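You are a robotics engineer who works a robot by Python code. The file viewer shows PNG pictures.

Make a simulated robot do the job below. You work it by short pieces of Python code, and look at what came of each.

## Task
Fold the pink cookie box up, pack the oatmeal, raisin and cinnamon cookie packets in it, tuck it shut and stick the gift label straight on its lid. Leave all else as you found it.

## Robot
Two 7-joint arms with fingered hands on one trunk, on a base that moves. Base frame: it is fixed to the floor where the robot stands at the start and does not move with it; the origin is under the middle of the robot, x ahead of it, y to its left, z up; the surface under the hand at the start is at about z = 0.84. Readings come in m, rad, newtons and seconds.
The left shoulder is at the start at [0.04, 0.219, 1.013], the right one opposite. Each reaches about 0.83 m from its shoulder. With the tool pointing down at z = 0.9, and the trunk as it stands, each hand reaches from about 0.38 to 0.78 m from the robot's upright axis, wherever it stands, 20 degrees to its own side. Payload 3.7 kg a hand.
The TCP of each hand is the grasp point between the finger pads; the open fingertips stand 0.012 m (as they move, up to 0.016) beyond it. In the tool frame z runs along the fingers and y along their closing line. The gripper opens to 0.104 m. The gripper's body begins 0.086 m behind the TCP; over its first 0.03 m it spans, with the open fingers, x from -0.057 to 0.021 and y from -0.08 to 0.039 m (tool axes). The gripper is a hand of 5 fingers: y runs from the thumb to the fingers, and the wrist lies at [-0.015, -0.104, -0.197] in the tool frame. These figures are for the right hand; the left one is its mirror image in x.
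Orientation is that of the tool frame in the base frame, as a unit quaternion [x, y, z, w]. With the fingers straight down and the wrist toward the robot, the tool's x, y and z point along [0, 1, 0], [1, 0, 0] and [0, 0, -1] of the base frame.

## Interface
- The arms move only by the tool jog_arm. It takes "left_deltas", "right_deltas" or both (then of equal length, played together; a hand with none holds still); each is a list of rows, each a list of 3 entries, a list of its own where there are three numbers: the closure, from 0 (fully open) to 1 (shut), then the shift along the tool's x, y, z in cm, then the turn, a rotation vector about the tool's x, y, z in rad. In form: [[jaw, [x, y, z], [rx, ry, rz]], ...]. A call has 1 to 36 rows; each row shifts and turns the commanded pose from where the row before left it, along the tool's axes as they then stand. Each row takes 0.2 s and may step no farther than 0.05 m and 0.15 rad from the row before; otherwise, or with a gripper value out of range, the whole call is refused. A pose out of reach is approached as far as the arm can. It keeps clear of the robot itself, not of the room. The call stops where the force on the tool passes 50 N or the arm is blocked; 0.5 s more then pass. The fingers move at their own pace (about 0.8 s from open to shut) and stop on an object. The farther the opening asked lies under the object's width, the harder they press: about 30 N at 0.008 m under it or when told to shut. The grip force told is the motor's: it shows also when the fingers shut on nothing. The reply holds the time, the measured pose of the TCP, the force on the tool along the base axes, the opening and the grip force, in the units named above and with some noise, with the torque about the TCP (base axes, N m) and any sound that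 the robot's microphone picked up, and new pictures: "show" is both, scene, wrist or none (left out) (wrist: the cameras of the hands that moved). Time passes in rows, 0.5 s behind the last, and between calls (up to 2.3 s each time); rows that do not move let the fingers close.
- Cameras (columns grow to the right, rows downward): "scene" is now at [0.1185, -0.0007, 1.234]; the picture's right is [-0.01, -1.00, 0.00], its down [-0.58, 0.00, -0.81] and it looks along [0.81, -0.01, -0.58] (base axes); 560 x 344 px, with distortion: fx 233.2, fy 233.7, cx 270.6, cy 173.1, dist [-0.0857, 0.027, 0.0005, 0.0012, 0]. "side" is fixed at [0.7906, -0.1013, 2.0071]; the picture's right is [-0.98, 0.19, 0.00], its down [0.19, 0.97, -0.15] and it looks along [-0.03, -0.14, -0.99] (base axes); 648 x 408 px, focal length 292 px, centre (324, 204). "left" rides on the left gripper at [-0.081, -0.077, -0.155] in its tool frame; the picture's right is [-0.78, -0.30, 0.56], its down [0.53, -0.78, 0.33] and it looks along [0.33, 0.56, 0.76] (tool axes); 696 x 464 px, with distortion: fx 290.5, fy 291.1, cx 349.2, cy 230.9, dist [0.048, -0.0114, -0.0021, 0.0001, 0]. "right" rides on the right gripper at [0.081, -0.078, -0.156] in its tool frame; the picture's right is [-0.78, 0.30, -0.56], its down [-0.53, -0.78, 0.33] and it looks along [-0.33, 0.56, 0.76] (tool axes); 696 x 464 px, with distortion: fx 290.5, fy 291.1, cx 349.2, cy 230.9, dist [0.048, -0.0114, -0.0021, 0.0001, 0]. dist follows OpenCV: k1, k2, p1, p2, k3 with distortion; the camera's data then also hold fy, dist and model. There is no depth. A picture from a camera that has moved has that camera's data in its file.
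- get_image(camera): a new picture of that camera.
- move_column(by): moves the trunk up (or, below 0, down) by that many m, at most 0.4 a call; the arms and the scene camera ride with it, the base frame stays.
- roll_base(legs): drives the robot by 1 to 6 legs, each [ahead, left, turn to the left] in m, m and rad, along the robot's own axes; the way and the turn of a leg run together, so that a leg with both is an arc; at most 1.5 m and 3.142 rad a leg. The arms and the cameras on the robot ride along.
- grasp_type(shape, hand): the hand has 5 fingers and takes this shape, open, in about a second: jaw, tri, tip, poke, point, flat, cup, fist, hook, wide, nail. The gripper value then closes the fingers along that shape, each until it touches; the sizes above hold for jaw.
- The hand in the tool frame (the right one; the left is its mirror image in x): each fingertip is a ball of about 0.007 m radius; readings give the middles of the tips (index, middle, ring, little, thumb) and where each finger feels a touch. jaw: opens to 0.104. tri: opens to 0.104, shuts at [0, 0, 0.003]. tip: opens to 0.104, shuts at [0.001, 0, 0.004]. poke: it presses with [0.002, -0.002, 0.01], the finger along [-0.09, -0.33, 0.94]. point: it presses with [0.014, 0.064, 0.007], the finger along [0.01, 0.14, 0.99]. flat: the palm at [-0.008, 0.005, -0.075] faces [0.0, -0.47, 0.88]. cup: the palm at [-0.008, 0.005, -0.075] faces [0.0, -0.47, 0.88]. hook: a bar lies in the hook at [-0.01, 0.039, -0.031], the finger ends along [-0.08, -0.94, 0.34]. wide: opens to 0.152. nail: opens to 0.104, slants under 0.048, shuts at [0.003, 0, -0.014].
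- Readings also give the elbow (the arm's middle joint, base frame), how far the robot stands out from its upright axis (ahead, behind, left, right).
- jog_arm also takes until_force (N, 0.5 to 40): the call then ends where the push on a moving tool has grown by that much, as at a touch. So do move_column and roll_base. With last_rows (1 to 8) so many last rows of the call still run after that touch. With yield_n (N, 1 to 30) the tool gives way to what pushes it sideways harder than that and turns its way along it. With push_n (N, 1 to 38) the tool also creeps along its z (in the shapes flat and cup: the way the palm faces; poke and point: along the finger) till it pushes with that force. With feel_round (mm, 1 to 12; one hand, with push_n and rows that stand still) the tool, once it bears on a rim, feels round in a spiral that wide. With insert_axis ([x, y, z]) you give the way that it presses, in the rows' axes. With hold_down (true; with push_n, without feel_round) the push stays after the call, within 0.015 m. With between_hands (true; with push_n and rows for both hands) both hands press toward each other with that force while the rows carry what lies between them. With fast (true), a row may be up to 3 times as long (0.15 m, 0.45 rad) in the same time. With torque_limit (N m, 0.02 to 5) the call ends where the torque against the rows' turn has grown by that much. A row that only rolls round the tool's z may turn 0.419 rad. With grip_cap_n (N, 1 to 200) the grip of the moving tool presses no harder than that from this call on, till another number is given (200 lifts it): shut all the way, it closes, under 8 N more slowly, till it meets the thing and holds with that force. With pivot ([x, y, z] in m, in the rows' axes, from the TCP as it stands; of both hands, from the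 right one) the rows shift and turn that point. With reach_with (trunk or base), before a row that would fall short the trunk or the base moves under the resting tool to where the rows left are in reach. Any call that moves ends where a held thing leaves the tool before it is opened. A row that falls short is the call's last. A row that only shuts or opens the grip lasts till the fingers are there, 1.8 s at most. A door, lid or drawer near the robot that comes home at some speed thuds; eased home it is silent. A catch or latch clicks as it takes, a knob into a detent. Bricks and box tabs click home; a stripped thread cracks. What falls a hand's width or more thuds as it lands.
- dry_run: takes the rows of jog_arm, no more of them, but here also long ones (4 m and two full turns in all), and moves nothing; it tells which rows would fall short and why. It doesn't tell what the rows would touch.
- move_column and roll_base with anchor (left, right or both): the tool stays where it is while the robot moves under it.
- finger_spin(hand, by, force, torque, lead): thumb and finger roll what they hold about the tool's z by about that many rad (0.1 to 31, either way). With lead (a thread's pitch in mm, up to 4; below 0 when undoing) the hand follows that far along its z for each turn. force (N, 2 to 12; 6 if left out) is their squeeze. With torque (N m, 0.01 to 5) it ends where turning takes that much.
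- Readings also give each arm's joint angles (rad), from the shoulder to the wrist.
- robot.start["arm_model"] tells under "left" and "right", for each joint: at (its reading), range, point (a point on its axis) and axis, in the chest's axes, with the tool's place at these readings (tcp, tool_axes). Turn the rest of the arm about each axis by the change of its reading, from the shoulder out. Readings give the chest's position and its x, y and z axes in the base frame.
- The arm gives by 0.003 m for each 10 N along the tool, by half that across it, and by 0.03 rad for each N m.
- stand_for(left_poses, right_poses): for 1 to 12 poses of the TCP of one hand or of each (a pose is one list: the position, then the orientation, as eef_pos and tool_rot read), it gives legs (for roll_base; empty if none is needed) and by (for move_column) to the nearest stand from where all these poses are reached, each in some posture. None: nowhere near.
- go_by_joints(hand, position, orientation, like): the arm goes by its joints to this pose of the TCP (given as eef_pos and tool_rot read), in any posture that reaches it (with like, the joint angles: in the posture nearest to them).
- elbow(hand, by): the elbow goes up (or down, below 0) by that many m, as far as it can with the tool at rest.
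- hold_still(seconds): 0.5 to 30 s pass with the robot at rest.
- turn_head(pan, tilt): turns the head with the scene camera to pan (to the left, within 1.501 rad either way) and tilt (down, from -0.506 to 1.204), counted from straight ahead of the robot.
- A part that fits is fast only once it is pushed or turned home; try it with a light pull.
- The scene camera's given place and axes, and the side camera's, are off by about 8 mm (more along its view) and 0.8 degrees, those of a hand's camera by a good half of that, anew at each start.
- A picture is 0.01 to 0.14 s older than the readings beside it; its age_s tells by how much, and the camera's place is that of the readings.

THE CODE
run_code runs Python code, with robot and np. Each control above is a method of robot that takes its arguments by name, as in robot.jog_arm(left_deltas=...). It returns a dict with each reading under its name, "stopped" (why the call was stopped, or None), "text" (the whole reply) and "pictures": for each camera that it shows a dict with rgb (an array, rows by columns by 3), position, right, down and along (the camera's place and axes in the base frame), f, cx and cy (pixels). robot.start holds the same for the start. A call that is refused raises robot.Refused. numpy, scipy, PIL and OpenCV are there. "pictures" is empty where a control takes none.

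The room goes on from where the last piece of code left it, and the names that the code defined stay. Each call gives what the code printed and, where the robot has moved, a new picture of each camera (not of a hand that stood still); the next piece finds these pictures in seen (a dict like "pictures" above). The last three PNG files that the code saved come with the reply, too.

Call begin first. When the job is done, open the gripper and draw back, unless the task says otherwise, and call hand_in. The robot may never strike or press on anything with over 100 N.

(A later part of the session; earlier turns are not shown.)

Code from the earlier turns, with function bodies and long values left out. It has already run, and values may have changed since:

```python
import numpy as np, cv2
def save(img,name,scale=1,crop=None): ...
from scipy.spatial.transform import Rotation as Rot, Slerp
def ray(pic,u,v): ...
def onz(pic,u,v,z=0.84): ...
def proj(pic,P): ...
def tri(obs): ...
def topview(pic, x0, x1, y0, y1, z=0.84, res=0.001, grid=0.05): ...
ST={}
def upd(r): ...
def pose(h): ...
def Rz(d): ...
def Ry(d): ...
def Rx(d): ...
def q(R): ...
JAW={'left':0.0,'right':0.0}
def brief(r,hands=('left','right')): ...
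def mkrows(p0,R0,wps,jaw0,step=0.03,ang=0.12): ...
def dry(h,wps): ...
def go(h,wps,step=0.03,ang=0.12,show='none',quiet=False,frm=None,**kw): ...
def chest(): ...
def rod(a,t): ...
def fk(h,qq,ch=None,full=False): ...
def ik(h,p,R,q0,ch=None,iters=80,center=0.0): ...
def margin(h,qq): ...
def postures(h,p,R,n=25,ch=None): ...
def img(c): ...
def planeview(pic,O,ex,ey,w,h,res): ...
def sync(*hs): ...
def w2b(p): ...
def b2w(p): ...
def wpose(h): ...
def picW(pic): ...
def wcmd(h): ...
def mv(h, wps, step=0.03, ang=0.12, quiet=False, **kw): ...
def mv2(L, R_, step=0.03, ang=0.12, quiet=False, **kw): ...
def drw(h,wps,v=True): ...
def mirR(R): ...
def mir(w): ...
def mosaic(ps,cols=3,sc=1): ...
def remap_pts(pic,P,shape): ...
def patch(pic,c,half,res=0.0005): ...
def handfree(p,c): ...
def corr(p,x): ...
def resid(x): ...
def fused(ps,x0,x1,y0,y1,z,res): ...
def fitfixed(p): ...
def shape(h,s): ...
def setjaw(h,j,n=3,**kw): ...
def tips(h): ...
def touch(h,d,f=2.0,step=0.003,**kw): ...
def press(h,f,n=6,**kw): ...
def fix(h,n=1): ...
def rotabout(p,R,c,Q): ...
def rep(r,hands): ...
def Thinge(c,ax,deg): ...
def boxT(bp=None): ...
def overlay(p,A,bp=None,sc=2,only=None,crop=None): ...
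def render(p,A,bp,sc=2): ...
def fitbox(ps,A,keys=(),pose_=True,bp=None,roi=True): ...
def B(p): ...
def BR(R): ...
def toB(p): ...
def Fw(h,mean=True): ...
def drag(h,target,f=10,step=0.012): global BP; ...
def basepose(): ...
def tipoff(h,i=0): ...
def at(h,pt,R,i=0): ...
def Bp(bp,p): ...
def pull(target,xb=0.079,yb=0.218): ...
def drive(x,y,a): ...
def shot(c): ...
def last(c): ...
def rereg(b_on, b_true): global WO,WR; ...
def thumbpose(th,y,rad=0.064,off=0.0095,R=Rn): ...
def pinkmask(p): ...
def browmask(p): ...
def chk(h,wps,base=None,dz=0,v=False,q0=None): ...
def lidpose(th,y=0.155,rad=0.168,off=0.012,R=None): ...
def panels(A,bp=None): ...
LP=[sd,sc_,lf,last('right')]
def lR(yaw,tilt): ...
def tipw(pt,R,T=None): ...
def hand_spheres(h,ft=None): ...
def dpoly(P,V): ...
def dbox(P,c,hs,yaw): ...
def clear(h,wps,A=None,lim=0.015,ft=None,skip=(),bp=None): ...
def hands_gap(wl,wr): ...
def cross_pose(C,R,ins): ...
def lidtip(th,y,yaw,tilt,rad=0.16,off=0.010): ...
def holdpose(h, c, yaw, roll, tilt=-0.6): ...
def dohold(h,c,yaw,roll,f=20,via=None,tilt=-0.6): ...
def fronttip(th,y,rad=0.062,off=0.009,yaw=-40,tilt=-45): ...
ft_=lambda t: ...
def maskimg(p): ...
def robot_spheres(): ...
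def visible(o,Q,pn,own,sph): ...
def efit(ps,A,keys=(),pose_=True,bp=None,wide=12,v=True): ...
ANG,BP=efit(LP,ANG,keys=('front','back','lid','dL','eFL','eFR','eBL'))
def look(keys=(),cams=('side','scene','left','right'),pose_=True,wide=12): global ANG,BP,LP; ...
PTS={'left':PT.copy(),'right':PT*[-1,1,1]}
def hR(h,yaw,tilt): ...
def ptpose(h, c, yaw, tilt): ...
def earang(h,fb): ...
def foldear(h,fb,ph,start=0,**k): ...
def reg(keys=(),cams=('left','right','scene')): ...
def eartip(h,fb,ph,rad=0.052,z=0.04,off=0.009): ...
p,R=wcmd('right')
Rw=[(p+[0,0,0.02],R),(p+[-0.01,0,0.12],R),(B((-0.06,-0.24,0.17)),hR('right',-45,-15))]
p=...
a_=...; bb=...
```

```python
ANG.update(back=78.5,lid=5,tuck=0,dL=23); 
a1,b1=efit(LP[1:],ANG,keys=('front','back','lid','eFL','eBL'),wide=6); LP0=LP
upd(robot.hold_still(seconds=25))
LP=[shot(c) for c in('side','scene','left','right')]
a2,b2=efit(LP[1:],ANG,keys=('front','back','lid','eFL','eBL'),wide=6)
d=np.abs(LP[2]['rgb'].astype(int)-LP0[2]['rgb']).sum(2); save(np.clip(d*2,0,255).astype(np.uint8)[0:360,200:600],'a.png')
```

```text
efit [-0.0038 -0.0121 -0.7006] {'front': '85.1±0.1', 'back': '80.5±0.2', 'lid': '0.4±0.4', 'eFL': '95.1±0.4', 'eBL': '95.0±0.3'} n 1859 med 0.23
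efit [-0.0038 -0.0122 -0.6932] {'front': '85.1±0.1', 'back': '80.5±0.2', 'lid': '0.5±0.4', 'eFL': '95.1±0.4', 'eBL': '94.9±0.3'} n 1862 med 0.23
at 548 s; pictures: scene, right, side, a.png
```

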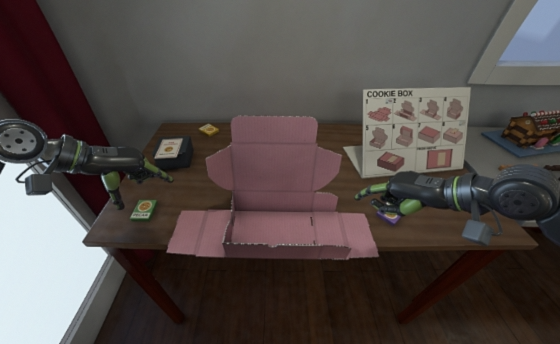

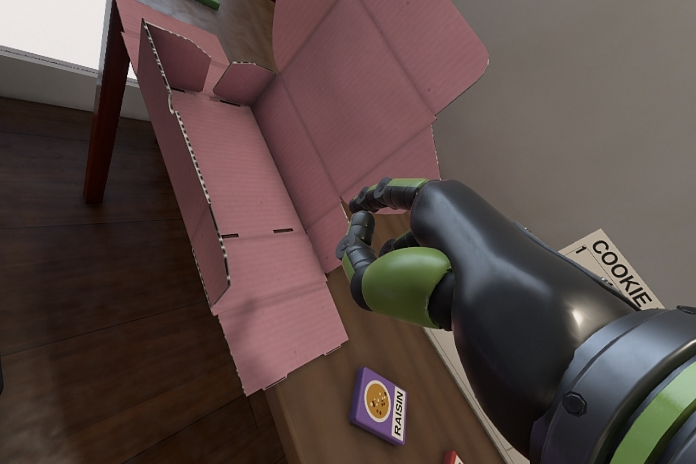

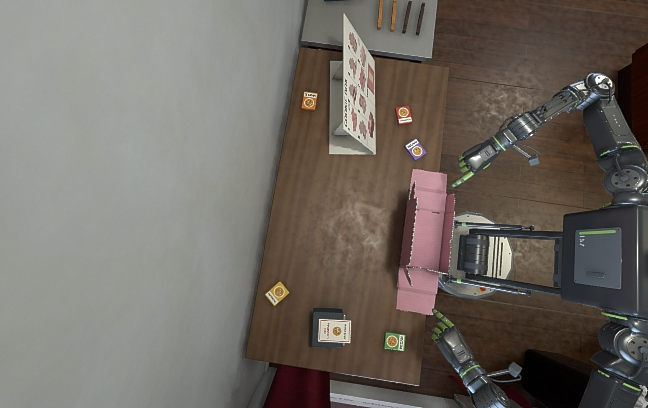

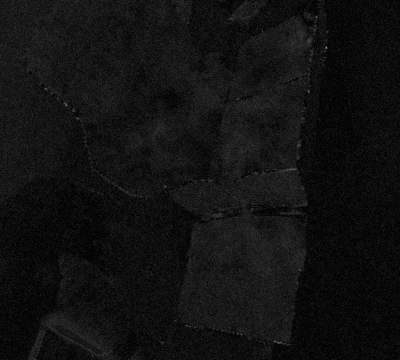

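```python
ANG,BP=a2,b2
def look(keys=(),cams=('scene','left','right'),pose_=True,wide=10):
    global ANG,BP,LP
    LP=[shot(c) for c in cams]
    ANG,BP=efit(LP,ANG,keys=keys,pose_=pose_,wide=wide)
PTS['right']=np.array(ST['right_fingertips'][0]); print(PTS)
def eartip(h,fb,ph,rad=0.052,z=0.04,off=0.009):
    t=np.radians(ph); sx=-1 if fb=='F' else 1
    if fb=='B': z=np.interp(ph,[0,90,130],[0.04,0.042,0.05])
    lean=z/np.tan(np.radians(ANG['front' if fb=='F' else 'back']))
    c=[sx*(0.0765+lean-rad*np.sin(t)+off*np.cos(t)),0.117+rad*np.cos(t)+off*np.sin(t),z]
    if fb=='F': yaw,tilt=np.interp(ph,[0,120],[-40,-62]),-25
    else: yaw,tilt=np.interp(ph,[0,30,120],[-74,-76,-52]),np.interp(ph,[0,30,120],[-22,-25,-25])
    return ptpose(h,c,yaw,tilt)
def earang(h,fb):
    t=toB(tips(h)[0]); sx=-1 if fb=='F' else 1; a=0.0765+t[2]/np.tan(np.radians(ANG['front' if fb=='F' else 'back']))-sx*t[0]; b=abs(t[1])-0.117
    return np.degrees(np.arctan2(a,b)+np.arcsin(0.009/np.hypot(a,b)))
dohold('left',(0.018,0.01),85,8,18,via=[(B((-0.02,0.15,0.16)),lR(-75,0))])
sync('right')
pre=[ptpose('right',(0.04,0.25,0.09),-60,-22),ptpose('right',(0.10,0.225,0.05),-72,-22),eartip('right','B',-15)]
clear('right',pre+[eartip('right','B',0)]); print(hands_gap(eartip('right','B',137),wpose('left')))
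if drw('right',pre+[eartip('right','B',a) for a in(0,30,60,90,137)]):
    mv('right',pre,quiet=True,step=0.02); fix('right'); foldear('right','B',136)
    look(('front','back','eBR'),wide=8)
```

```text
{'left': array([-0.0132,  0.0599,  0.0015]), 'right': array([0.013 , 0.0631, 0.0001])}
l clear: ok
t=554.5 STOP: stopped in row 8 (left hand): the force on the tool changed by as much as was asked; the commanded pose now li  l p [ 0.0119 -0.0039  0.0109] F [-0.3 -0.   2.4] gap 0.1011 touch: [[-0.0011, 0.0566, 0.0088], -, -, -, [-0.0008, -0.0591, 0.008]]
t=556.0  l p [ 0.0125 -0.0062  0.01  ] F [-2.7  0.4 17.8] Fm [-1.6  1.3 13.6] gap 0.1000 touch: [[-0.0017, 0.0609, 0.0067], -, -, -, [0.0002, -0.0609, 0.0049]]
r clear: eBR -5mm index@3
31mm index/index
right every row is in reach
t=567.1  r p [ 0.0141 -0.1491  0.0224] err [ 2.3  2.2 -1. ] F [-1.  -1.2  0.7] Fm [-0.7 -1.6  0.5] gap 0.0959 touch: [[0.0108, 0.0695, 0.0055], -, -, -, -]
  ear pushed to 139.2
efit [-0.0047 -0.0121 -0.5538] {'eBR': '96.7±0.4'} n 978 med 0.28
efit [-0.0048 -0.0124 -0.6149] {'front': '85.2±0.1', 'back': '79.3±0.1', 'eBR': '96.5±0.5'} n 995 med 0.22
at 571 s; pictures: scene, right, left, side
```

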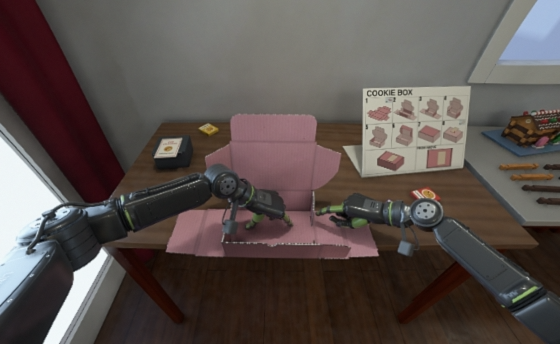

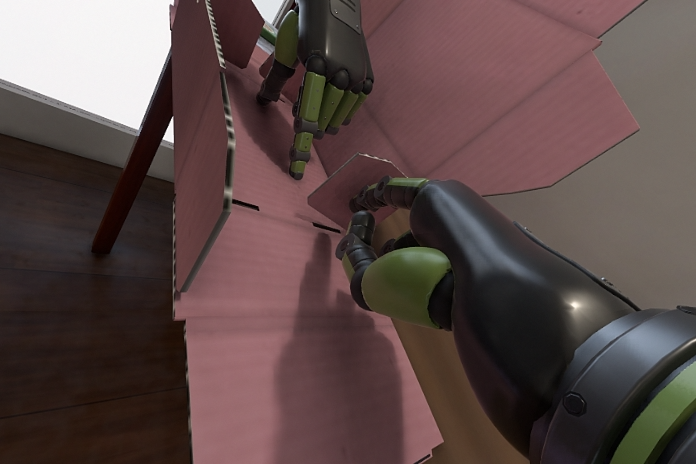

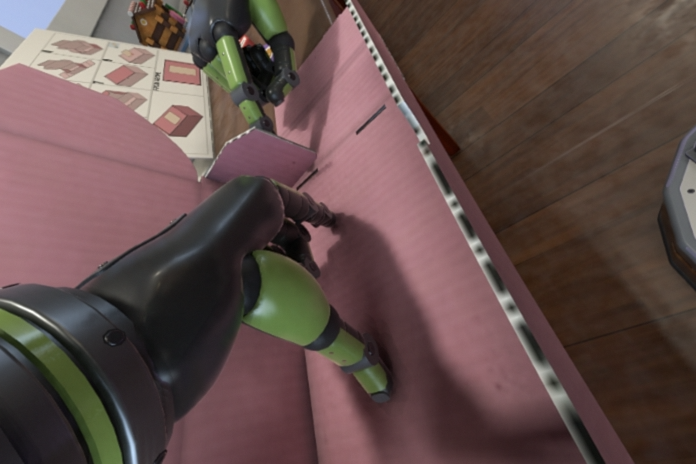

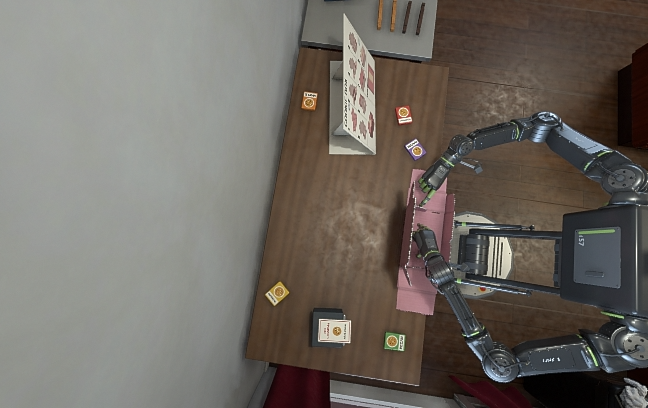

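```python
sync('right')
pre=[ptpose('right',(0.0,0.225,0.05),-55,-22),ptpose('right',(-0.105,0.22,0.042),-50,-22),eartip('right','F',-15)]
clear('right',pre+[((pre[0][0]+pre[1][0])/2,pre[1][1])]); print(hands_gap(eartip('right','F',133),wpose('left')))
if drw('right',pre+[eartip('right','F',a) for a in(0,30,60,90,133)]):
    mv('right',pre,quiet=True,step=0.02); fix('right'); foldear('right','F',132)
    look(('front','back','eBR','eFR'),wide=8)
```

```text
r clear: eFR 14mm index@2
55mm index/index
right every row is in reach
t=581.5  r p [-0.0578 -0.1563  0.0131] err [-0.9  1.1 -0.3] F [ 0.5 -1.   0.6] Fm [ 0.5 -1.   0.4] gap 0.0959 touch: [[0.0191, 0.0673, 0.0039], -, -, -, -]
  ear pushed to 133.2
efit [-0.0037 -0.013  -0.5523] {'eFR': '93.1±0.7'} n 915 med 0.25
efit [-0.004  -0.0129 -0.5265] {'front': '86.4±0.1', 'back': '79.0±0.1', 'eBR': '96.1±0.5', 'eFR': '92.6±0.6'} n 928 med 0.22
at 586 s; pictures: scene, right, left, side
```

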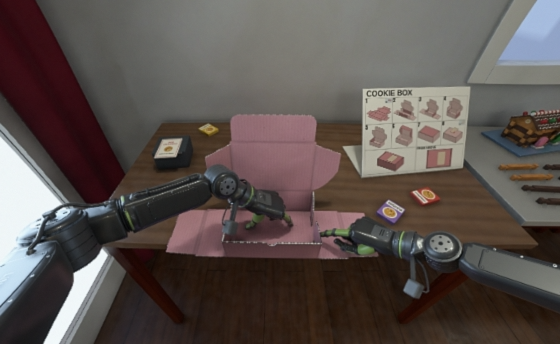

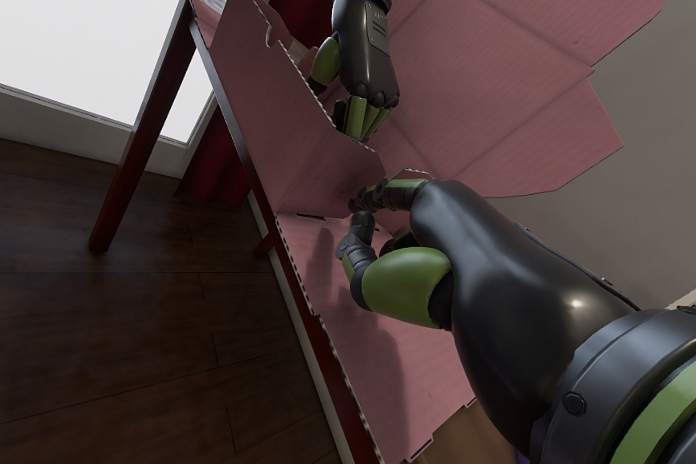

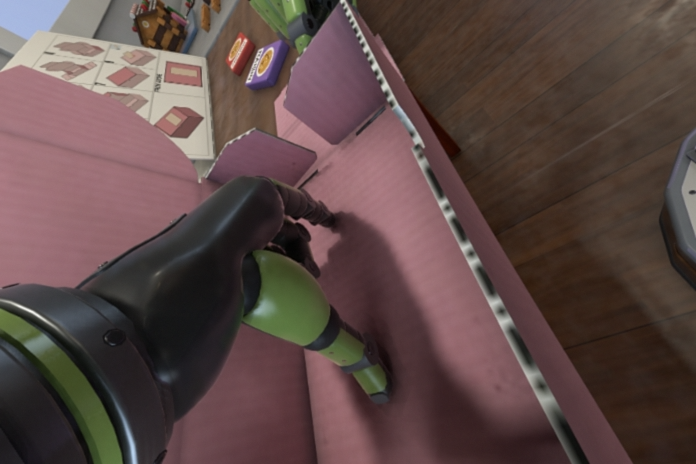

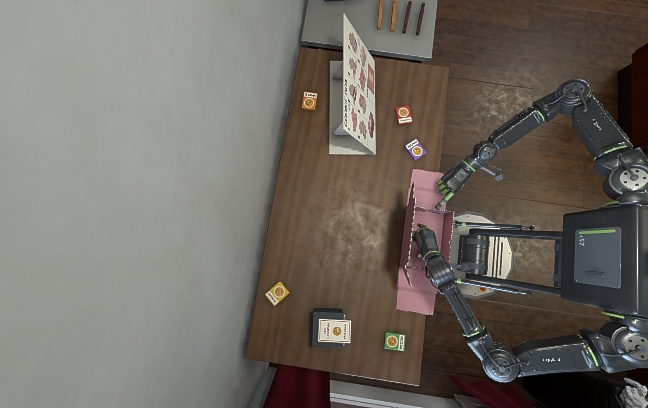

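```python
def sidetip(h,th,x,yaw,tilt,rad=0.062,off=0.009):
    t=np.radians(th); return ptpose(h,(x,0.118+rad*np.cos(t)+off*np.sin(t),0.001+rad*np.sin(t)-off*np.cos(t)),yaw,tilt)
h='right'
pre=[ptpose(h,(-0.04,0.19,0.05),-50,-25),ptpose(h,(-0.10,0.21,0.04),-25,-35),ptpose(h,(-0.10,0.185,-0.005),-10,-48),sidetip(h,0,-0.055,-8,-50,off=0.026)]
arc=[sidetip(h,t,x,-8,-50,off=o) for t,x,o in((10,-0.055,0.02),(25,-0.052,0.018),(40,-0.048,0.016),(55,-0.045,0.014),(70,-0.045,0.013))]
clear(h,pre); 
for t,w in zip((10,25,40,55,70),arc): clear(h,[w],A=dict(ANG,sR=t),lim=0.01)
print(chk(h,pre+arc,v=False)); drw(h,pre+arc)
```

```text
r clear: table 9mm index@3, sR -3mm index@3, iR 11mm index@3
r clear: table 9mm index@0, sR -5mm index@0, iR 7mm index@0
r clear: sR -8mm index@0, iR 1mm index@0
r clear: sR -6mm index@0, iR -3mm index@0
r clear: sR -2mm index@0, iR -4mm index@0
r clear: sR 2mm index@0, iR 1mm index@0
0.59(j4) 0.29(j4) 0.52(j4) 0.69(j4) 0.63(j4) 0.56(j4) 0.50(j4) 0.45(j4) 0.41(j4)
right every row is in reach
at 588 s; pictures: scene, side
```

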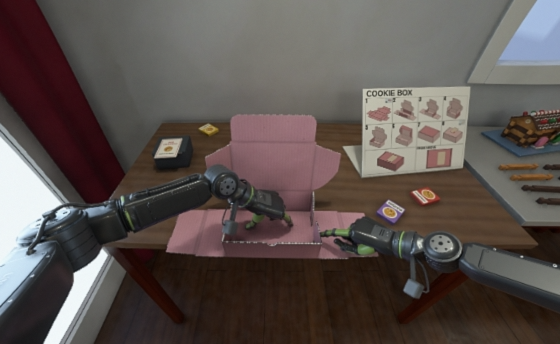

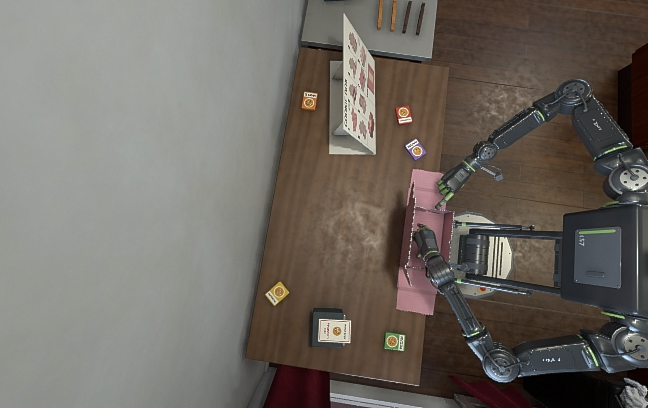

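```python
arc=[sidetip(h,t,x,-8,-50,off=o,rad=rd) for t,x,o,rd in((10,-0.055,0.021,0.06),(25,-0.052,0.02,0.057),(40,-0.048,0.018,0.054),(55,-0.045,0.015,0.052),(72,-0.045,0.013,0.052))]
sync(h); mv(h,pre[:3],step=0.02,quiet=True); fix(h); mv(h,pre[3:],step=0.008)
mv(h,arc[:3],step=0.007); mv(h,arc[3:],step=0.007)
ANG.update(sR=75); look(('sR','iR','back'))
save(mosaic([overlay(LP[1],ANG,sc=1),overlay(LP[2],ANG,sc=1)],2),'a.png')
```

```text
t=597.4  r p [-0.0985 -0.212  -0.0735] err [ 0.8 -1.4 -0.2] F [ 0.2  0.1 -0.1] gap 0.0001
t=599.8  r p [-0.0901 -0.2026 -0.0259] err [ 2.1 -1.   0.5] F [-1.1 -0.6 -2.6] gap 0.0961 touch: [[0.0174, 0.0586, -0.0388], -, -, -, -]
t=601.6  r p [-0.0881 -0.1789 -0.0014] err [ 0.9 -1.8  0.4] F [ 0.9 -1.1  0.4] gap 0.0000 touch: [[0.0198, 0.0624, -0.0199], -, -, -, -]
efit [-0.0052 -0.0117 -0.5972] {'sR': '78.5±0.3', 'iR': '-23.0±0.6', 'back': '79.2±0.1'} n 932 med 0.21
at 602 s; pictures: scene, right, side, a.png
```

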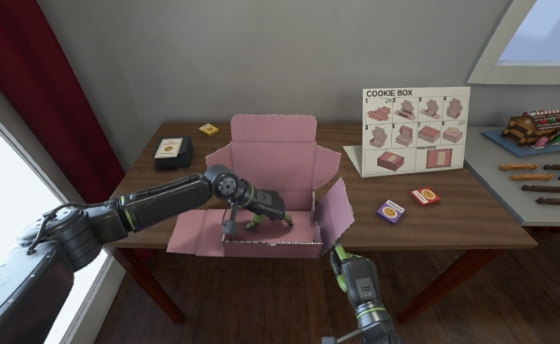

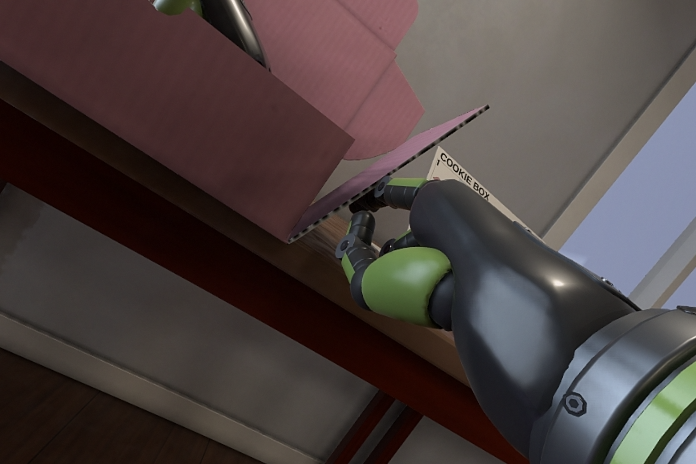

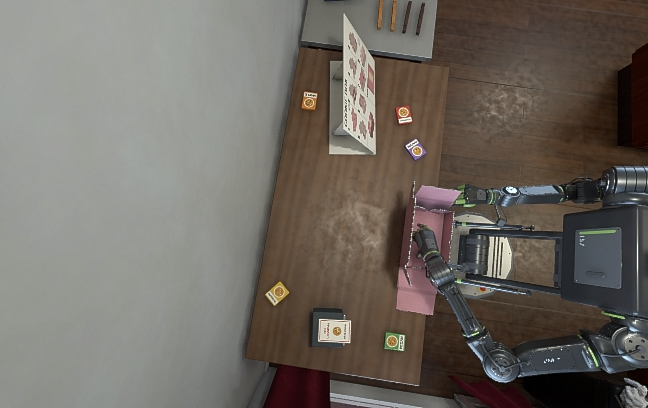

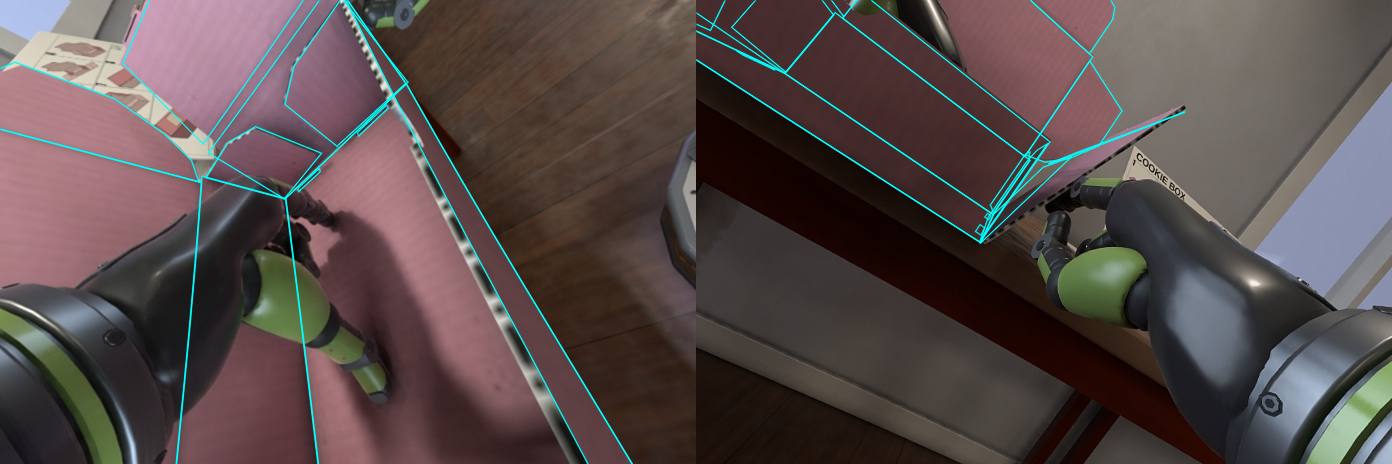

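```python
ANG.update(sR=67,iR=0)
mv(h,[sidetip(h,t,-0.04,-8,-50,off=0.011,rad=0.055) for t in(80,88,93)]+[sidetip(h,93,-0.04,-8,-50,off=0.011,rad=0.055)+(None,3)],step=0.005)
ANG.update(sR=89); look(('sR','eFR','eBR'),wide=8)
mv(h,[sidetip(h,t,-0.045,-8,-50,off=0.012,rad=0.055) for t in(75,60,45)]+[ptpose(h,(-0.06,0.22,0.06),-25,-42),ptpose(h,(-0.02,0.24,0.12),-60,-35)],step=0.015,quiet=True)
ANG.update(sR=60); look(('sR','eFR','eBR'),wide=12)
sync('left'); p,R=wcmd('left'); mv('left',[(p+[0,0,0.025],R)],quiet=True); setjaw('left',0.42,5); print(ST['left_fingertips'])
for c,yaw in(((0.015,0.045),85),((0.012,0.048),70),((0.012,0.05),60)):
    w=holdpose('left',c,yaw,8); clear('left',[w],A=dict(ANG,sR=90,iR=90),skip=('table','base'),lim=0.05)
```

```text
t=606.6  r p [-0.0837 -0.1579  0.0095] err [ 1.4 -2.4  1.3] F [-0.5 -1.1 -0.1] Fm [-0.1 -1.9 -0.2] gap 0.0960 touch: [[0.0185, 0.0633, 0.0012], -, -, -, -]
efit [-0.0052 -0.0121 -0.4852] {'sR': '88.5±0.1', 'eFR': '94.1±0.7', 'eBR': '98.7±0.4'} n 904 med 0.22
efit [-0.0047 -0.0129 -0.5635] {'sR': '59.0±0.1', 'eFR': '94.4±0.7', 'eBR': '100.5±0.6'} n 1117 med 0.23
[[-0.0003, 0.0363, 0.0033], [0.0087, -0.0026, -0.0464], [0.0246, -0.0075, -0.0555], [0.0364, -0.008, -0.0621], [0.0005, -0.0385, 0.0034]]
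l clear: back 29mm little@0, lid 31mm little@0, eFL 14mm thumb@0, eBL 16mm thumb@0, dL 44mm wrist@0, sL 27mm thumb@0, iR 31mm index@0
l clear: back 26mm little@0, lid 28mm little@0, eFL 14mm thumb@0, eBL 19mm thumb@0, sL 26mm thumb@0, iR 33mm index@0
l clear: front 48mm thumb@0, back 23mm little@0, lid 26mm little@0, eFL 17mm thumb@0, eBL 23mm thumb@0, sL 27mm thumb@0, iR 35mm index@0
at 618 s; pictures: scene, right, left, side
```

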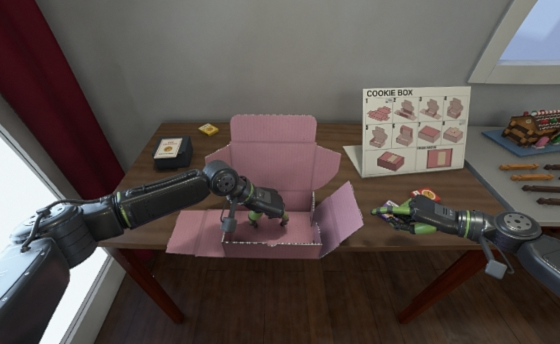

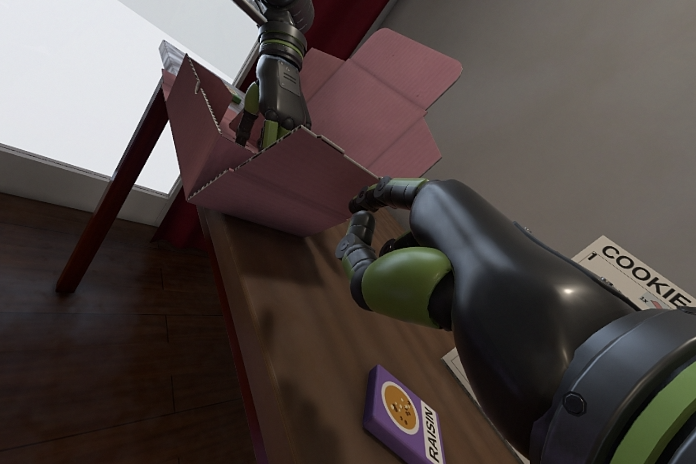

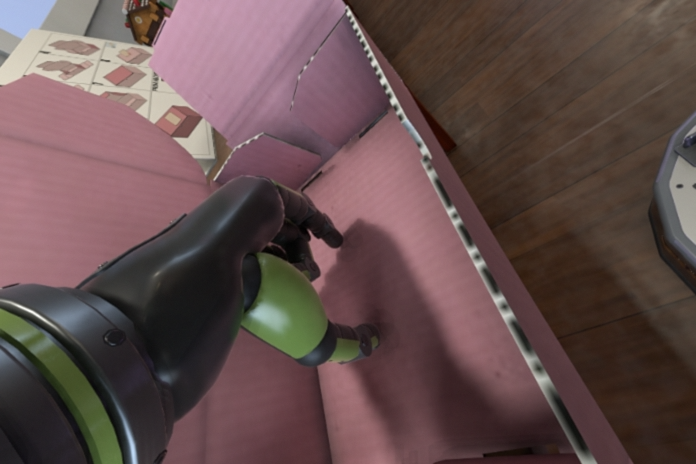

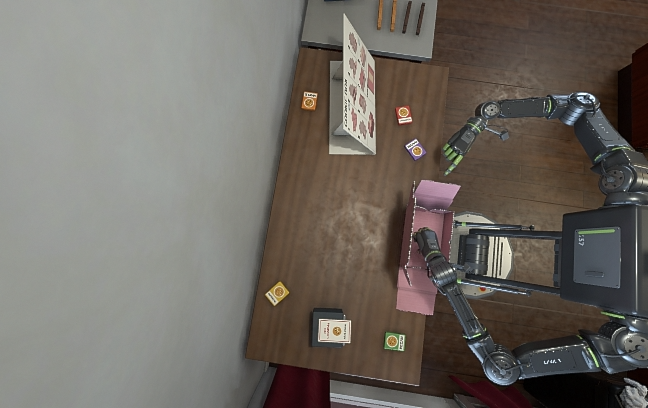

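```python
def rehold(h,c,yaw,roll,f=20,up=0.016):
    w=holdpose(h,c,yaw,roll,0); sync(h)
    mv(h,[(w[0]+[0,0,up],w[1])],quiet=True,step=0.02); fix(h); p,R=wcmd(h)
    mv(h,[(p+[0,0,-0.024],R)],step=0.003,until_force=2.5,quiet=True)
    return press(h,f,insert_axis=[float(a) for a in w[1].T@[0,0,-1.]],hold_down=True)
rehold('left',(0.012,0.048),75,8,20)
sync('right'); mv('right',[(B((-0.008,-0.27,0.10)),BR(hR('right',-88,-50)))],quiet=True)
shape('right','jaw'); setjaw('right',0.33,5); print(ST['right_fingertips'])
def innerpt(al,so=90,r=0.058,off=0.009):
    a=np.radians(so); h1=0.079*np.array([-np.cos(a),np.sin(a)]); a+=np.radians(al/2); h2=h1+0.007*np.array([-np.cos(a),np.sin(a)]); a+=np.radians(al/2)
    return h2+r*np.array([-np.cos(a),np.sin(a)])+off*np.array([-np.sin(a),-np.cos(a)])+[0,0.001]
def pinchpose(h,Fc,T=None,D=None,tilt=None,x=-0.008):
    # Fc,T: (inward,z) of finger and thumb tip centres, from the side crease
    Fc=np.array(Fc)
    if T is None: T=Fc-D*np.array([np.cos(np.radians(tilt)),-np.sin(np.radians(tilt))])
    d=Fc-np.array(T); D=np.linalg.norm(d); tilt=-np.degrees(np.arctan2(d[1],d[0])); m=(Fc+T)/2
    R=BR(hR(h,-90,tilt)); s=1 if h=='left' else -1
    return (B((x,s*(0.118-m[0]),m[1]))-R@[0,0,0.003],R,float(np.clip((0.119-D)/0.104,0,1)))
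def ftips(h,j):
    o=np.array([[0.006,0.059,0.003],[-0.011,0.059,0.004],[-0.028,0.06,0],[-0.043,0.057,-0.019],[0,-0.06,0.002]]); c=np.array([[0.006,0.007,0.004],[-0.011,0.007,0.004],[-0.027,0.008,0],[-0.042,0.01,-0.012],[0,-0.008,0.003]])
    return (o*(1-j)+c*j)*([1,1,1] if h=='right' else [-1,1,1])
def rollplan(h):
    P=[((so,0),pinchpose(h,innerpt(0,so),D=0.085,tilt=-50)) for so in(50,60,70,80,88)]
    P+=[((90,al),pinchpose(h,innerpt(al),D=0.085,tilt=-50)) for al in(5,20,35)]
    P+=[((90,al),pinchpose(h,innerpt(al),T=(u,zT))) for al,u,zT in((50,-0.016,0.066),(62,-0.012,0.062),(75,-0.010,0.06),(90,-0.0095,0.058),(105,-0.0095,0.055),(120,-0.0095,0.052),(135,-0.0095,0.046),(150,-0.0095,0.04),(165,-0.0095,0.033),(178,-0.0095,0.027))]
    return P
RP=rollplan('right')
for (so,al),w in RP[1::2]:
    print(so,al,'j %.2f'%w[2],end=' '); clear('right',[w],A=dict(ANG,sR=so,iR=al),ft=ftips('right',w[2]),lim=0.008)
print([hands_gap(w,wpose('left')) for _,w in RP[10:15]]); drw('right',[w for _,w in RP])
```

```text
t=621.5 STOP: stopped in row 7 (left hand): the force on the tool changed by as much as was asked; the commanded pose now li  l p [0.0069 0.0309 0.0156] F [1.5 0.8 0.7] gap 0.0650 touch: [[-0.0029, 0.0408, 0.0119], -, -, -, -]
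t=623.2  l p [0.0082 0.0292 0.0143] F [-1.3 -0.1 19.8] Fm [-1.3  1.9 16.3] gap 0.0466 grip 1.1 touch: [[-0.0035, 0.0322, 0.012], -, -, -, [-0.0027, -0.0338, 0.0111]]
[[0.0058, 0.041, 0.004], [-0.0116, 0.0415, 0.0036], [-0.0277, 0.0424, 0.0004], [-0.043, 0.0432, -0.0119], [-0.0004, -0.0419, 0.003]]
60 0 j 0.33 r clear: iR 1mm middle@0
80 0 j 0.33 r clear: iR 0mm middle@0
90 5 j 0.33 r clear: iR -0mm middle@0
90 35 j 0.33 r clear: iR -1mm middle@0
90 62 j 0.32 r clear: sR 4mm thumb@0, iR -1mm middle@0
90 90 j 0.37 r clear: eFR 8mm thumb@0, sR 1mm thumb@0, iR -2mm middle@0
90 120 j 0.46 r clear: eFR 8mm thumb@0, sR 1mm thumb@0, iR -1mm middle@0
90 150 j 0.63 r clear: eFR 7mm thumb@0, sR 1mm thumb@0, iR -1mm middle@0
90 178 j 0.88 r clear: eFR 3mm index@0, eBR -2mm middle@0, sR 1mm thumb@0, iR -0mm middle@0
['48mm index/ring', '39mm index/ring', '32mm index/ring', '29mm index/ring', '25mm index/ring']
right every row is in reach
at 628 s; pictures: scene, right, left, side
```

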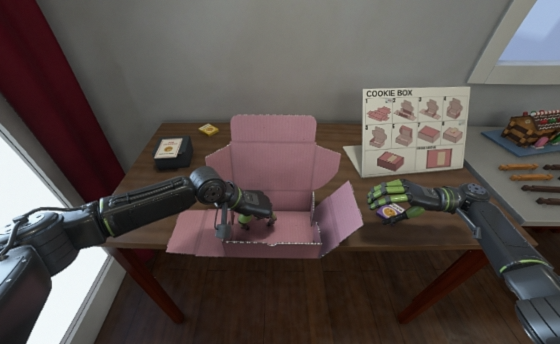

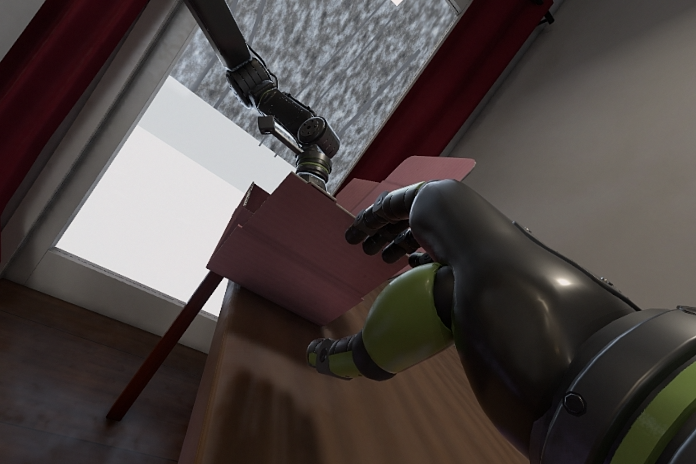

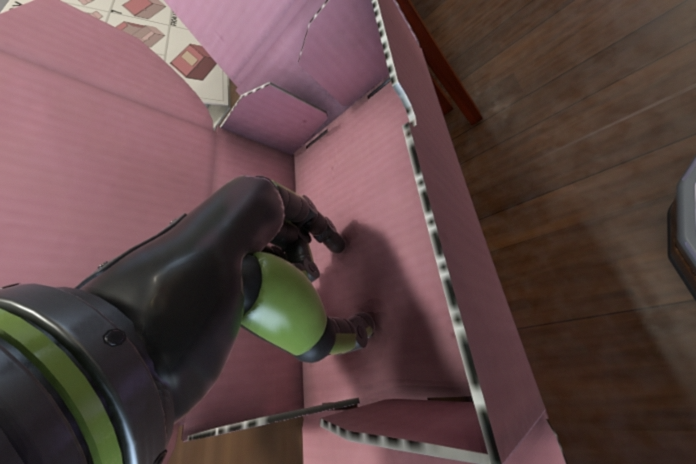

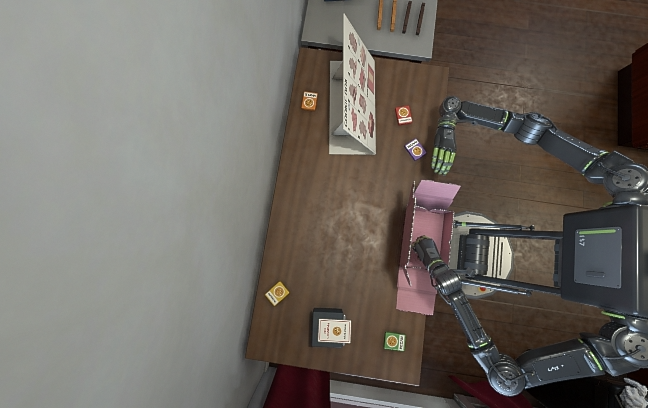

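```python
def stepjaw(wps,hold=1):
    # one moving row per waypoint plus still rows, so that the jaw changes in whole steps
    out=[]
    for w in wps:
        out.append((w[0],w[1],w[2],1))
        if hold: out.append((w[0],w[1],w[2],hold))
    return out
sync('right'); mv('right',[RP[0][1][:2]],quiet=True,step=0.015); fix('right')
mv('right',[w[:2] for _,w in RP[1:6]],step=0.008)
mv('right',[w[:2] for _,w in RP[6:10]]+[RP[9][1][:2]+(None,3)],step=0.007,ang=0.06); rep(ST,('left',))
ANG.update(sR=90,iR=62); look(('sR','iR','back','front'))
save(mosaic([overlay(LP[1],ANG,sc=1),overlay(LP[2],ANG,sc=1)],2),'a.png')
```

```text
t=633.9  r p [-0.0122 -0.1655  0.1158] err [ 2.  -1.5  0.9] F [-0.6 -0.8  0.3] gap 0.0724 touch: [[0.0101, 0.0465, 0.0119], -, -, -, -]
t=636.8  r p [-0.0131 -0.1137  0.0954] err [ 0.5 -0.1  1.6] F [-0.2 -0.4  0.5] Fm [-0.6 -1.   1.1] gap 0.0716 touch: [-, [-0.0096, 0.0433, 0.0125], -, -, -]
t=636.8  l p [0.0081 0.0291 0.0142] err [-0.1 -0.1 -0.1] F [-1.1 -0.3 20.1] Fm [-1.3 -1.4 20.3] gap 0.0494 grip 1.1 touch: [[-0.0031, 0.0348, 0.0118], -, -, -, [-0.002, -0.0343, 0.0112]]
efit [-0.0039 -0.0148 -0.5789] {'sR': '90.1±0.2', 'iR': '62.8±0.3', 'back': '79.7±0.0', 'front': '86.0±0.1'} n 1053 med 0.37
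at 637 s; pictures: scene, right, side, a.png
```

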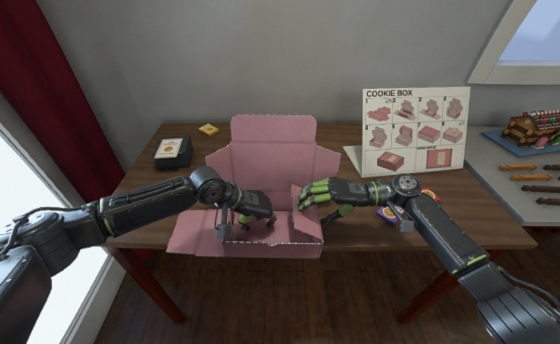

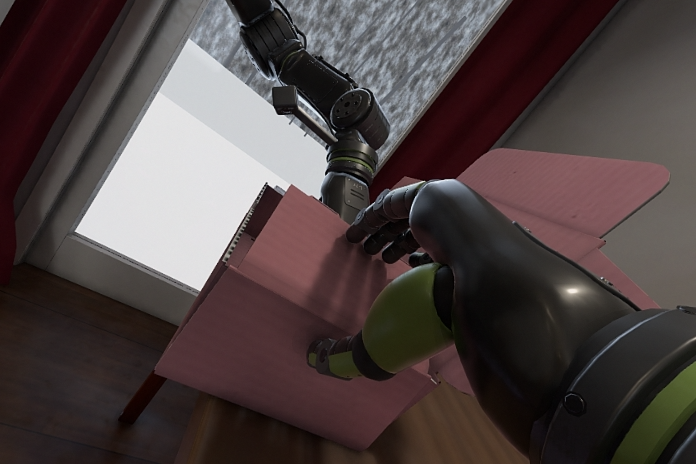

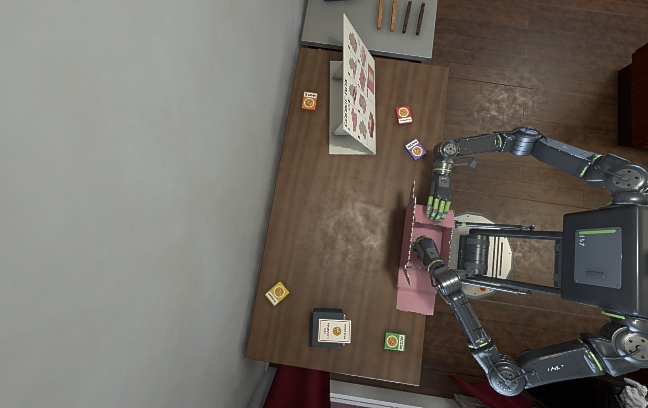

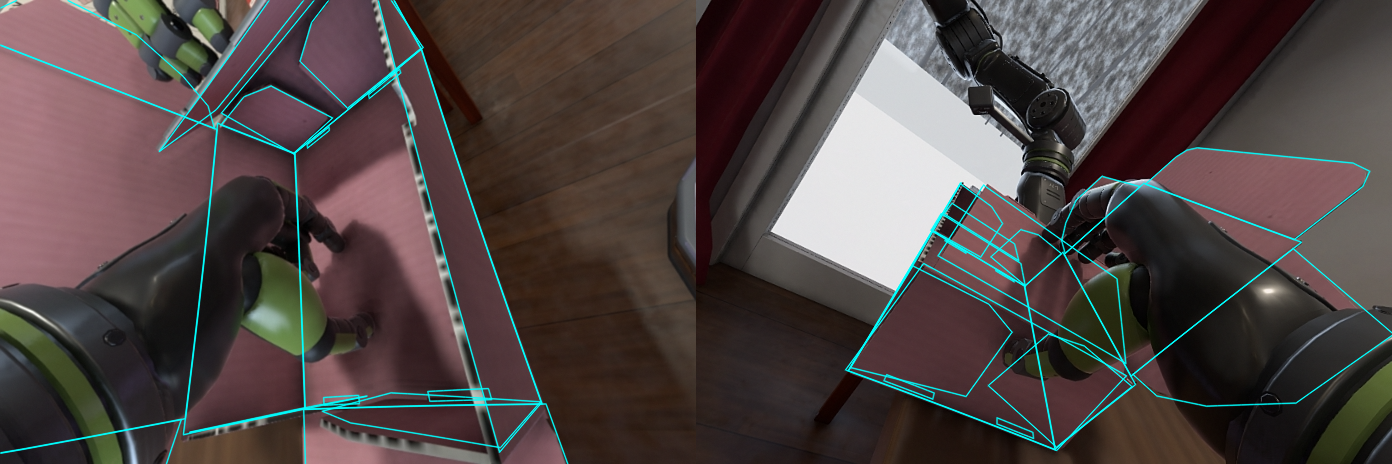

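```python
RP=rollplan('right')
def runroll(h,ws,sub=3):
    for w in ws:
        p0,R0=wcmd(h); sl=Slerp([0,1],Rot.from_matrix([R0,w[1]])); j=w[2] if abs(w[2]-JAW[h])>0.035 else JAW[h]
        n=max(sub,int(np.ceil(Rot.from_matrix(R0.T@w[1]).magnitude()/0.08)))
        wp=[(p0+(w[0]-p0)*t,sl(t).as_matrix(),(j if t>0.4 else JAW[h]),1) for t in np.linspace(0,1,n+1)[1:]]
        r=mv(h,wp+[(w[0],w[1],j,2)])
        if r['stopped'] or np.linalg.norm(Fw(h))>14: break
    return r
r=runroll('right',[w for _,w in RP[10:15]])
ANG.update(sR=90,iR=135); look(('sR','iR','back','front'),wide=8)
save(mosaic([overlay(LP[1],ANG,sc=1),overlay(LP[2],ANG,sc=1)],2),'a.png')
```

```text
t=637.9  r p [-0.0133 -0.1093  0.0874] err [-0.4  1.2  0.3] F [ 0.5 -0.5  2.8] Fm [0.7 0.2 1.7] gap 0.0716 touch: [-, [-0.0104, 0.0428, 0.0126], -, -, -]
t=639.2  r p [-0.0109 -0.1063  0.081 ] err [1.9 1.  2.3] F [-0.4 -0.3  3. ] Fm [-0.4 -1.3  1.8] gap 0.0670 touch: [-, [-0.0098, 0.0398, 0.0118], -, -, -]
t=640.7  r p [-0.0114 -0.1067  0.0705] err [ 1.4 -0.3  1.2] F [1. 0. 2.] Fm [ 0.4 -2.4  2.2] gap 0.0571 grip 1.1 touch: [[0.0062, 0.0331, 0.0103], [-0.0095, 0.0368, 0.0126], -, -, [0.0001, -0.0286, 0.0044]]
t=642.1  r p [-0.0131 -0.1079  0.0619] err [-0.3 -0.4  1.8] F [-0.4 -0.9  2.1] Fm [-0.4 -0.5  2.8] gap 0.0538 grip 0.7 touch: [-, [-0.0099, 0.033, 0.0123], -, -, [-0.0002, -0.0269, 0.0038]]
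t=643.6  r p [-0.0126 -0.1111  0.0525] err [ 0.3 -0.5  2.5] F [-0.3  0.9  4.2] Fm [-0.7  0.2  3.4] gap 0.0444 grip 2.0 touch: [[0.0057, 0.0249, 0.0083], [-0.0113, 0.028, 0.0111], [-0.0283, 0.0222, 0.0049], -, [0.0001, -0.0223, 0.0031]]
efit [-0.0047 -0.0126 -0.591 ] {'sR': '88.2±0.2', 'iR': '134.2±0.7', 'back': '81.4±0.1', 'front': '86.2±0.1'} n 894 med 0.21
at 644 s; pictures: scene, right, side, a.png
```

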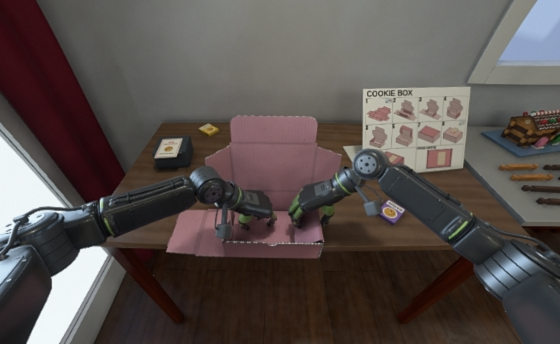

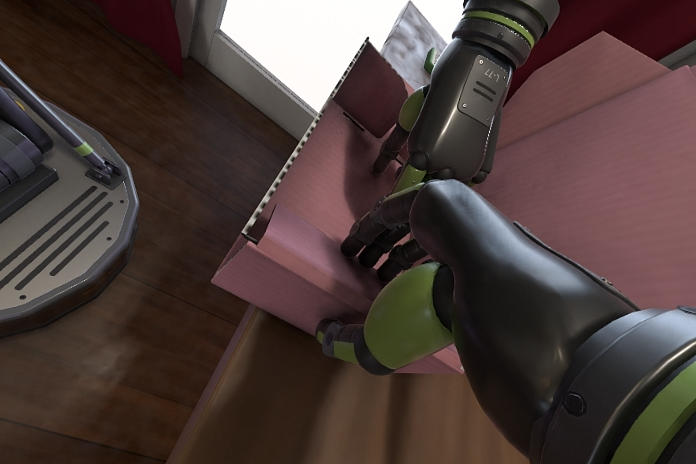

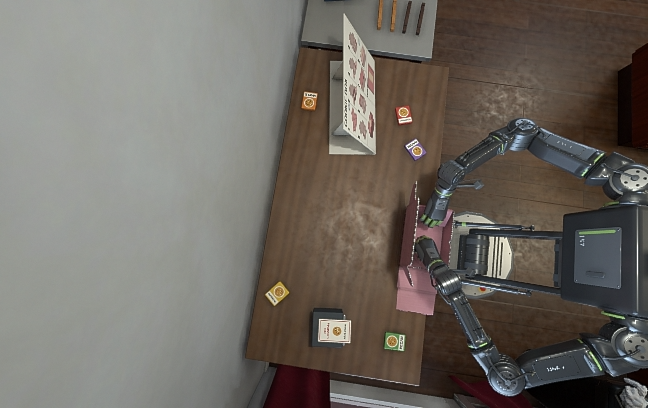

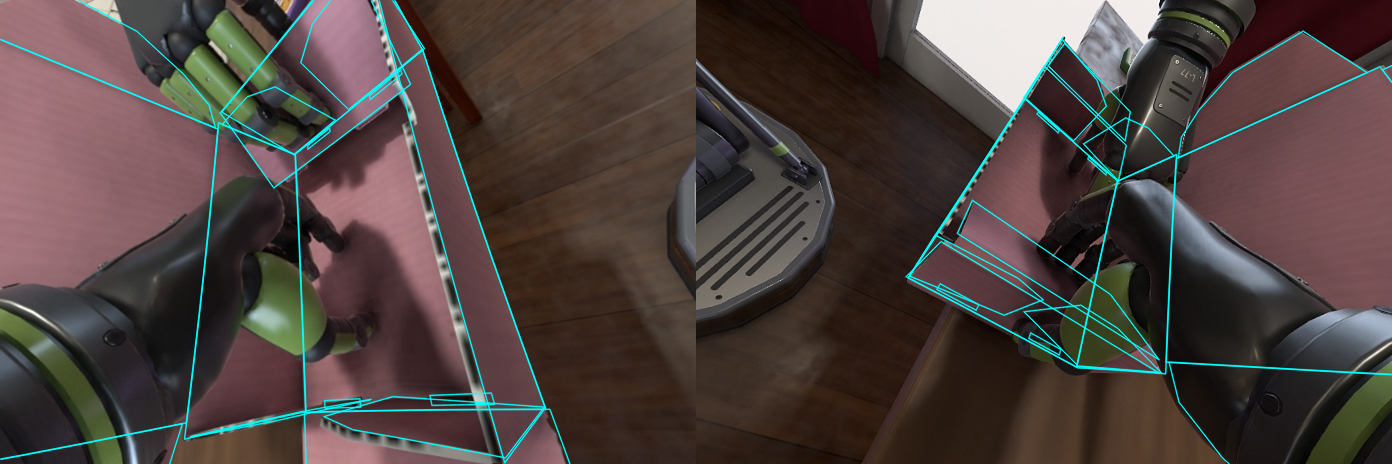

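```python
r=runroll('right',[w for _,w in RP[15:]])
print(toB(tips('right')))
p=shot('left'); save(p,'a.png',3,(230,0,480,200))
```

```text
t=644.7  r p [-0.0133 -0.1128  0.0489] err [-0.4  2.6  7.9] F [-0.4  1.2  9.8] Fm [-0.8  1.4 10.2] gap 0.0418 grip 5.6 touch: [[0.0064, 0.024, 0.0069], [-0.01, 0.0265, 0.0111], [-0.0291, 0.0215, 0.006], -, [0.0003, -0.0202, 0.0019]]
t=646.0  r p [-0.0108 -0.1136  0.0459] err [ 2.1  8.  12.8] 1.5deg F [-0.7  5.2 18. ] Fm [-1.4  5.9 18.4] gap 0.0423 grip 5.3 touch: [[0.0066, 0.0238, 0.0074], [-0.0102, 0.0281, 0.0109], [-0.0311, 0.024, 0.0072], -, [0.0009, -0.0191, 0.002]]
[[-0.0121 -0.0735  0.0398]
 [ 0.0059 -0.0728  0.0388]
 [ 0.0235 -0.0764  0.0434]
 [ 0.0362 -0.0737  0.0554]
 [-0.0053 -0.1271  0.0469]]
at 646 s; pictures: scene, right, side, a.png
```

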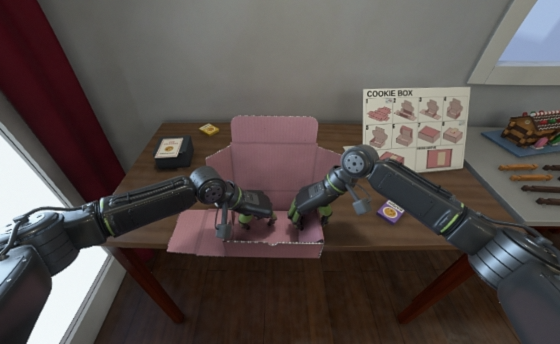

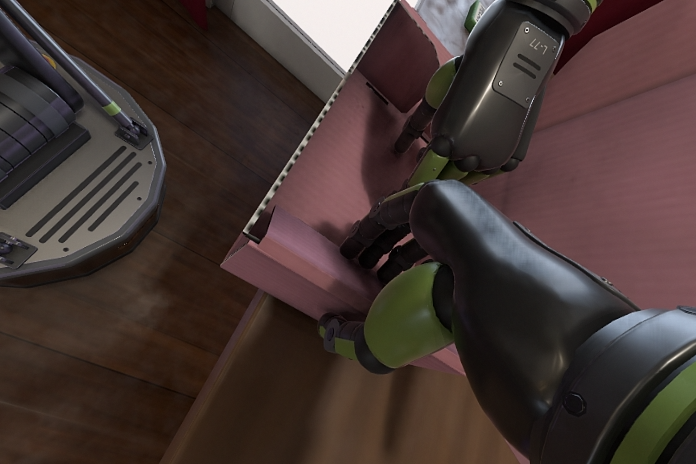

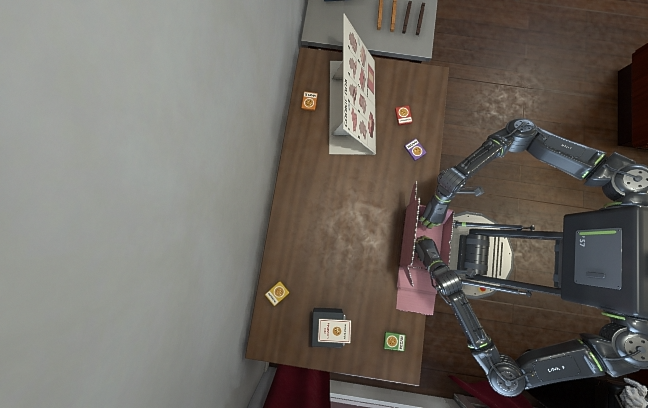

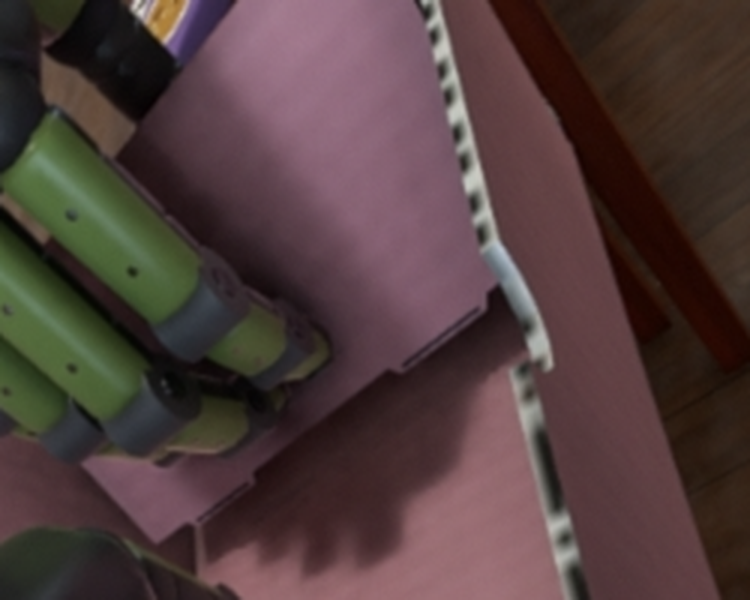

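```python
pr=shot('right'); ps=shot('scene')
ANG.update(iR=145); ANG,BP=efit([p,pr,ps],ANG,keys=('sR','iR','back','front'),wide=6)
mv('right',[RP[15][1][:2]],step=0.005)
save(mosaic([cv2.resize(pr['rgb'][180:300,200:360],None,fx=5,fy=5,interpolation=cv2.INTER_CUBIC),cv2.resize(ps['rgb'][170:270,260:350],None,fx=6,fy=6,interpolation=cv2.INTER_CUBIC)],2),'a.png')
```

```text
efit [-0.0044 -0.0114 -0.6378] {'sR': '87.1±0.2', 'iR': '145.9±0.5', 'back': '81.2±0.1', 'front': '86.3±0.1'} n 846 med 0.20
t=646.9  r p [-0.0111 -0.1133  0.0457] err [1.9 2.1 4.7] F [0.2 1.6 7.5] gap 0.0417 grip 5.0 touch: [[0.0052, 0.0237, 0.0072], [-0.0115, 0.0263, 0.01], [-0.0281, 0.021, 0.0048], -, [0.0001, -0.0191, 0.0019]]
at 647 s; pictures: scene, side, a.png
```

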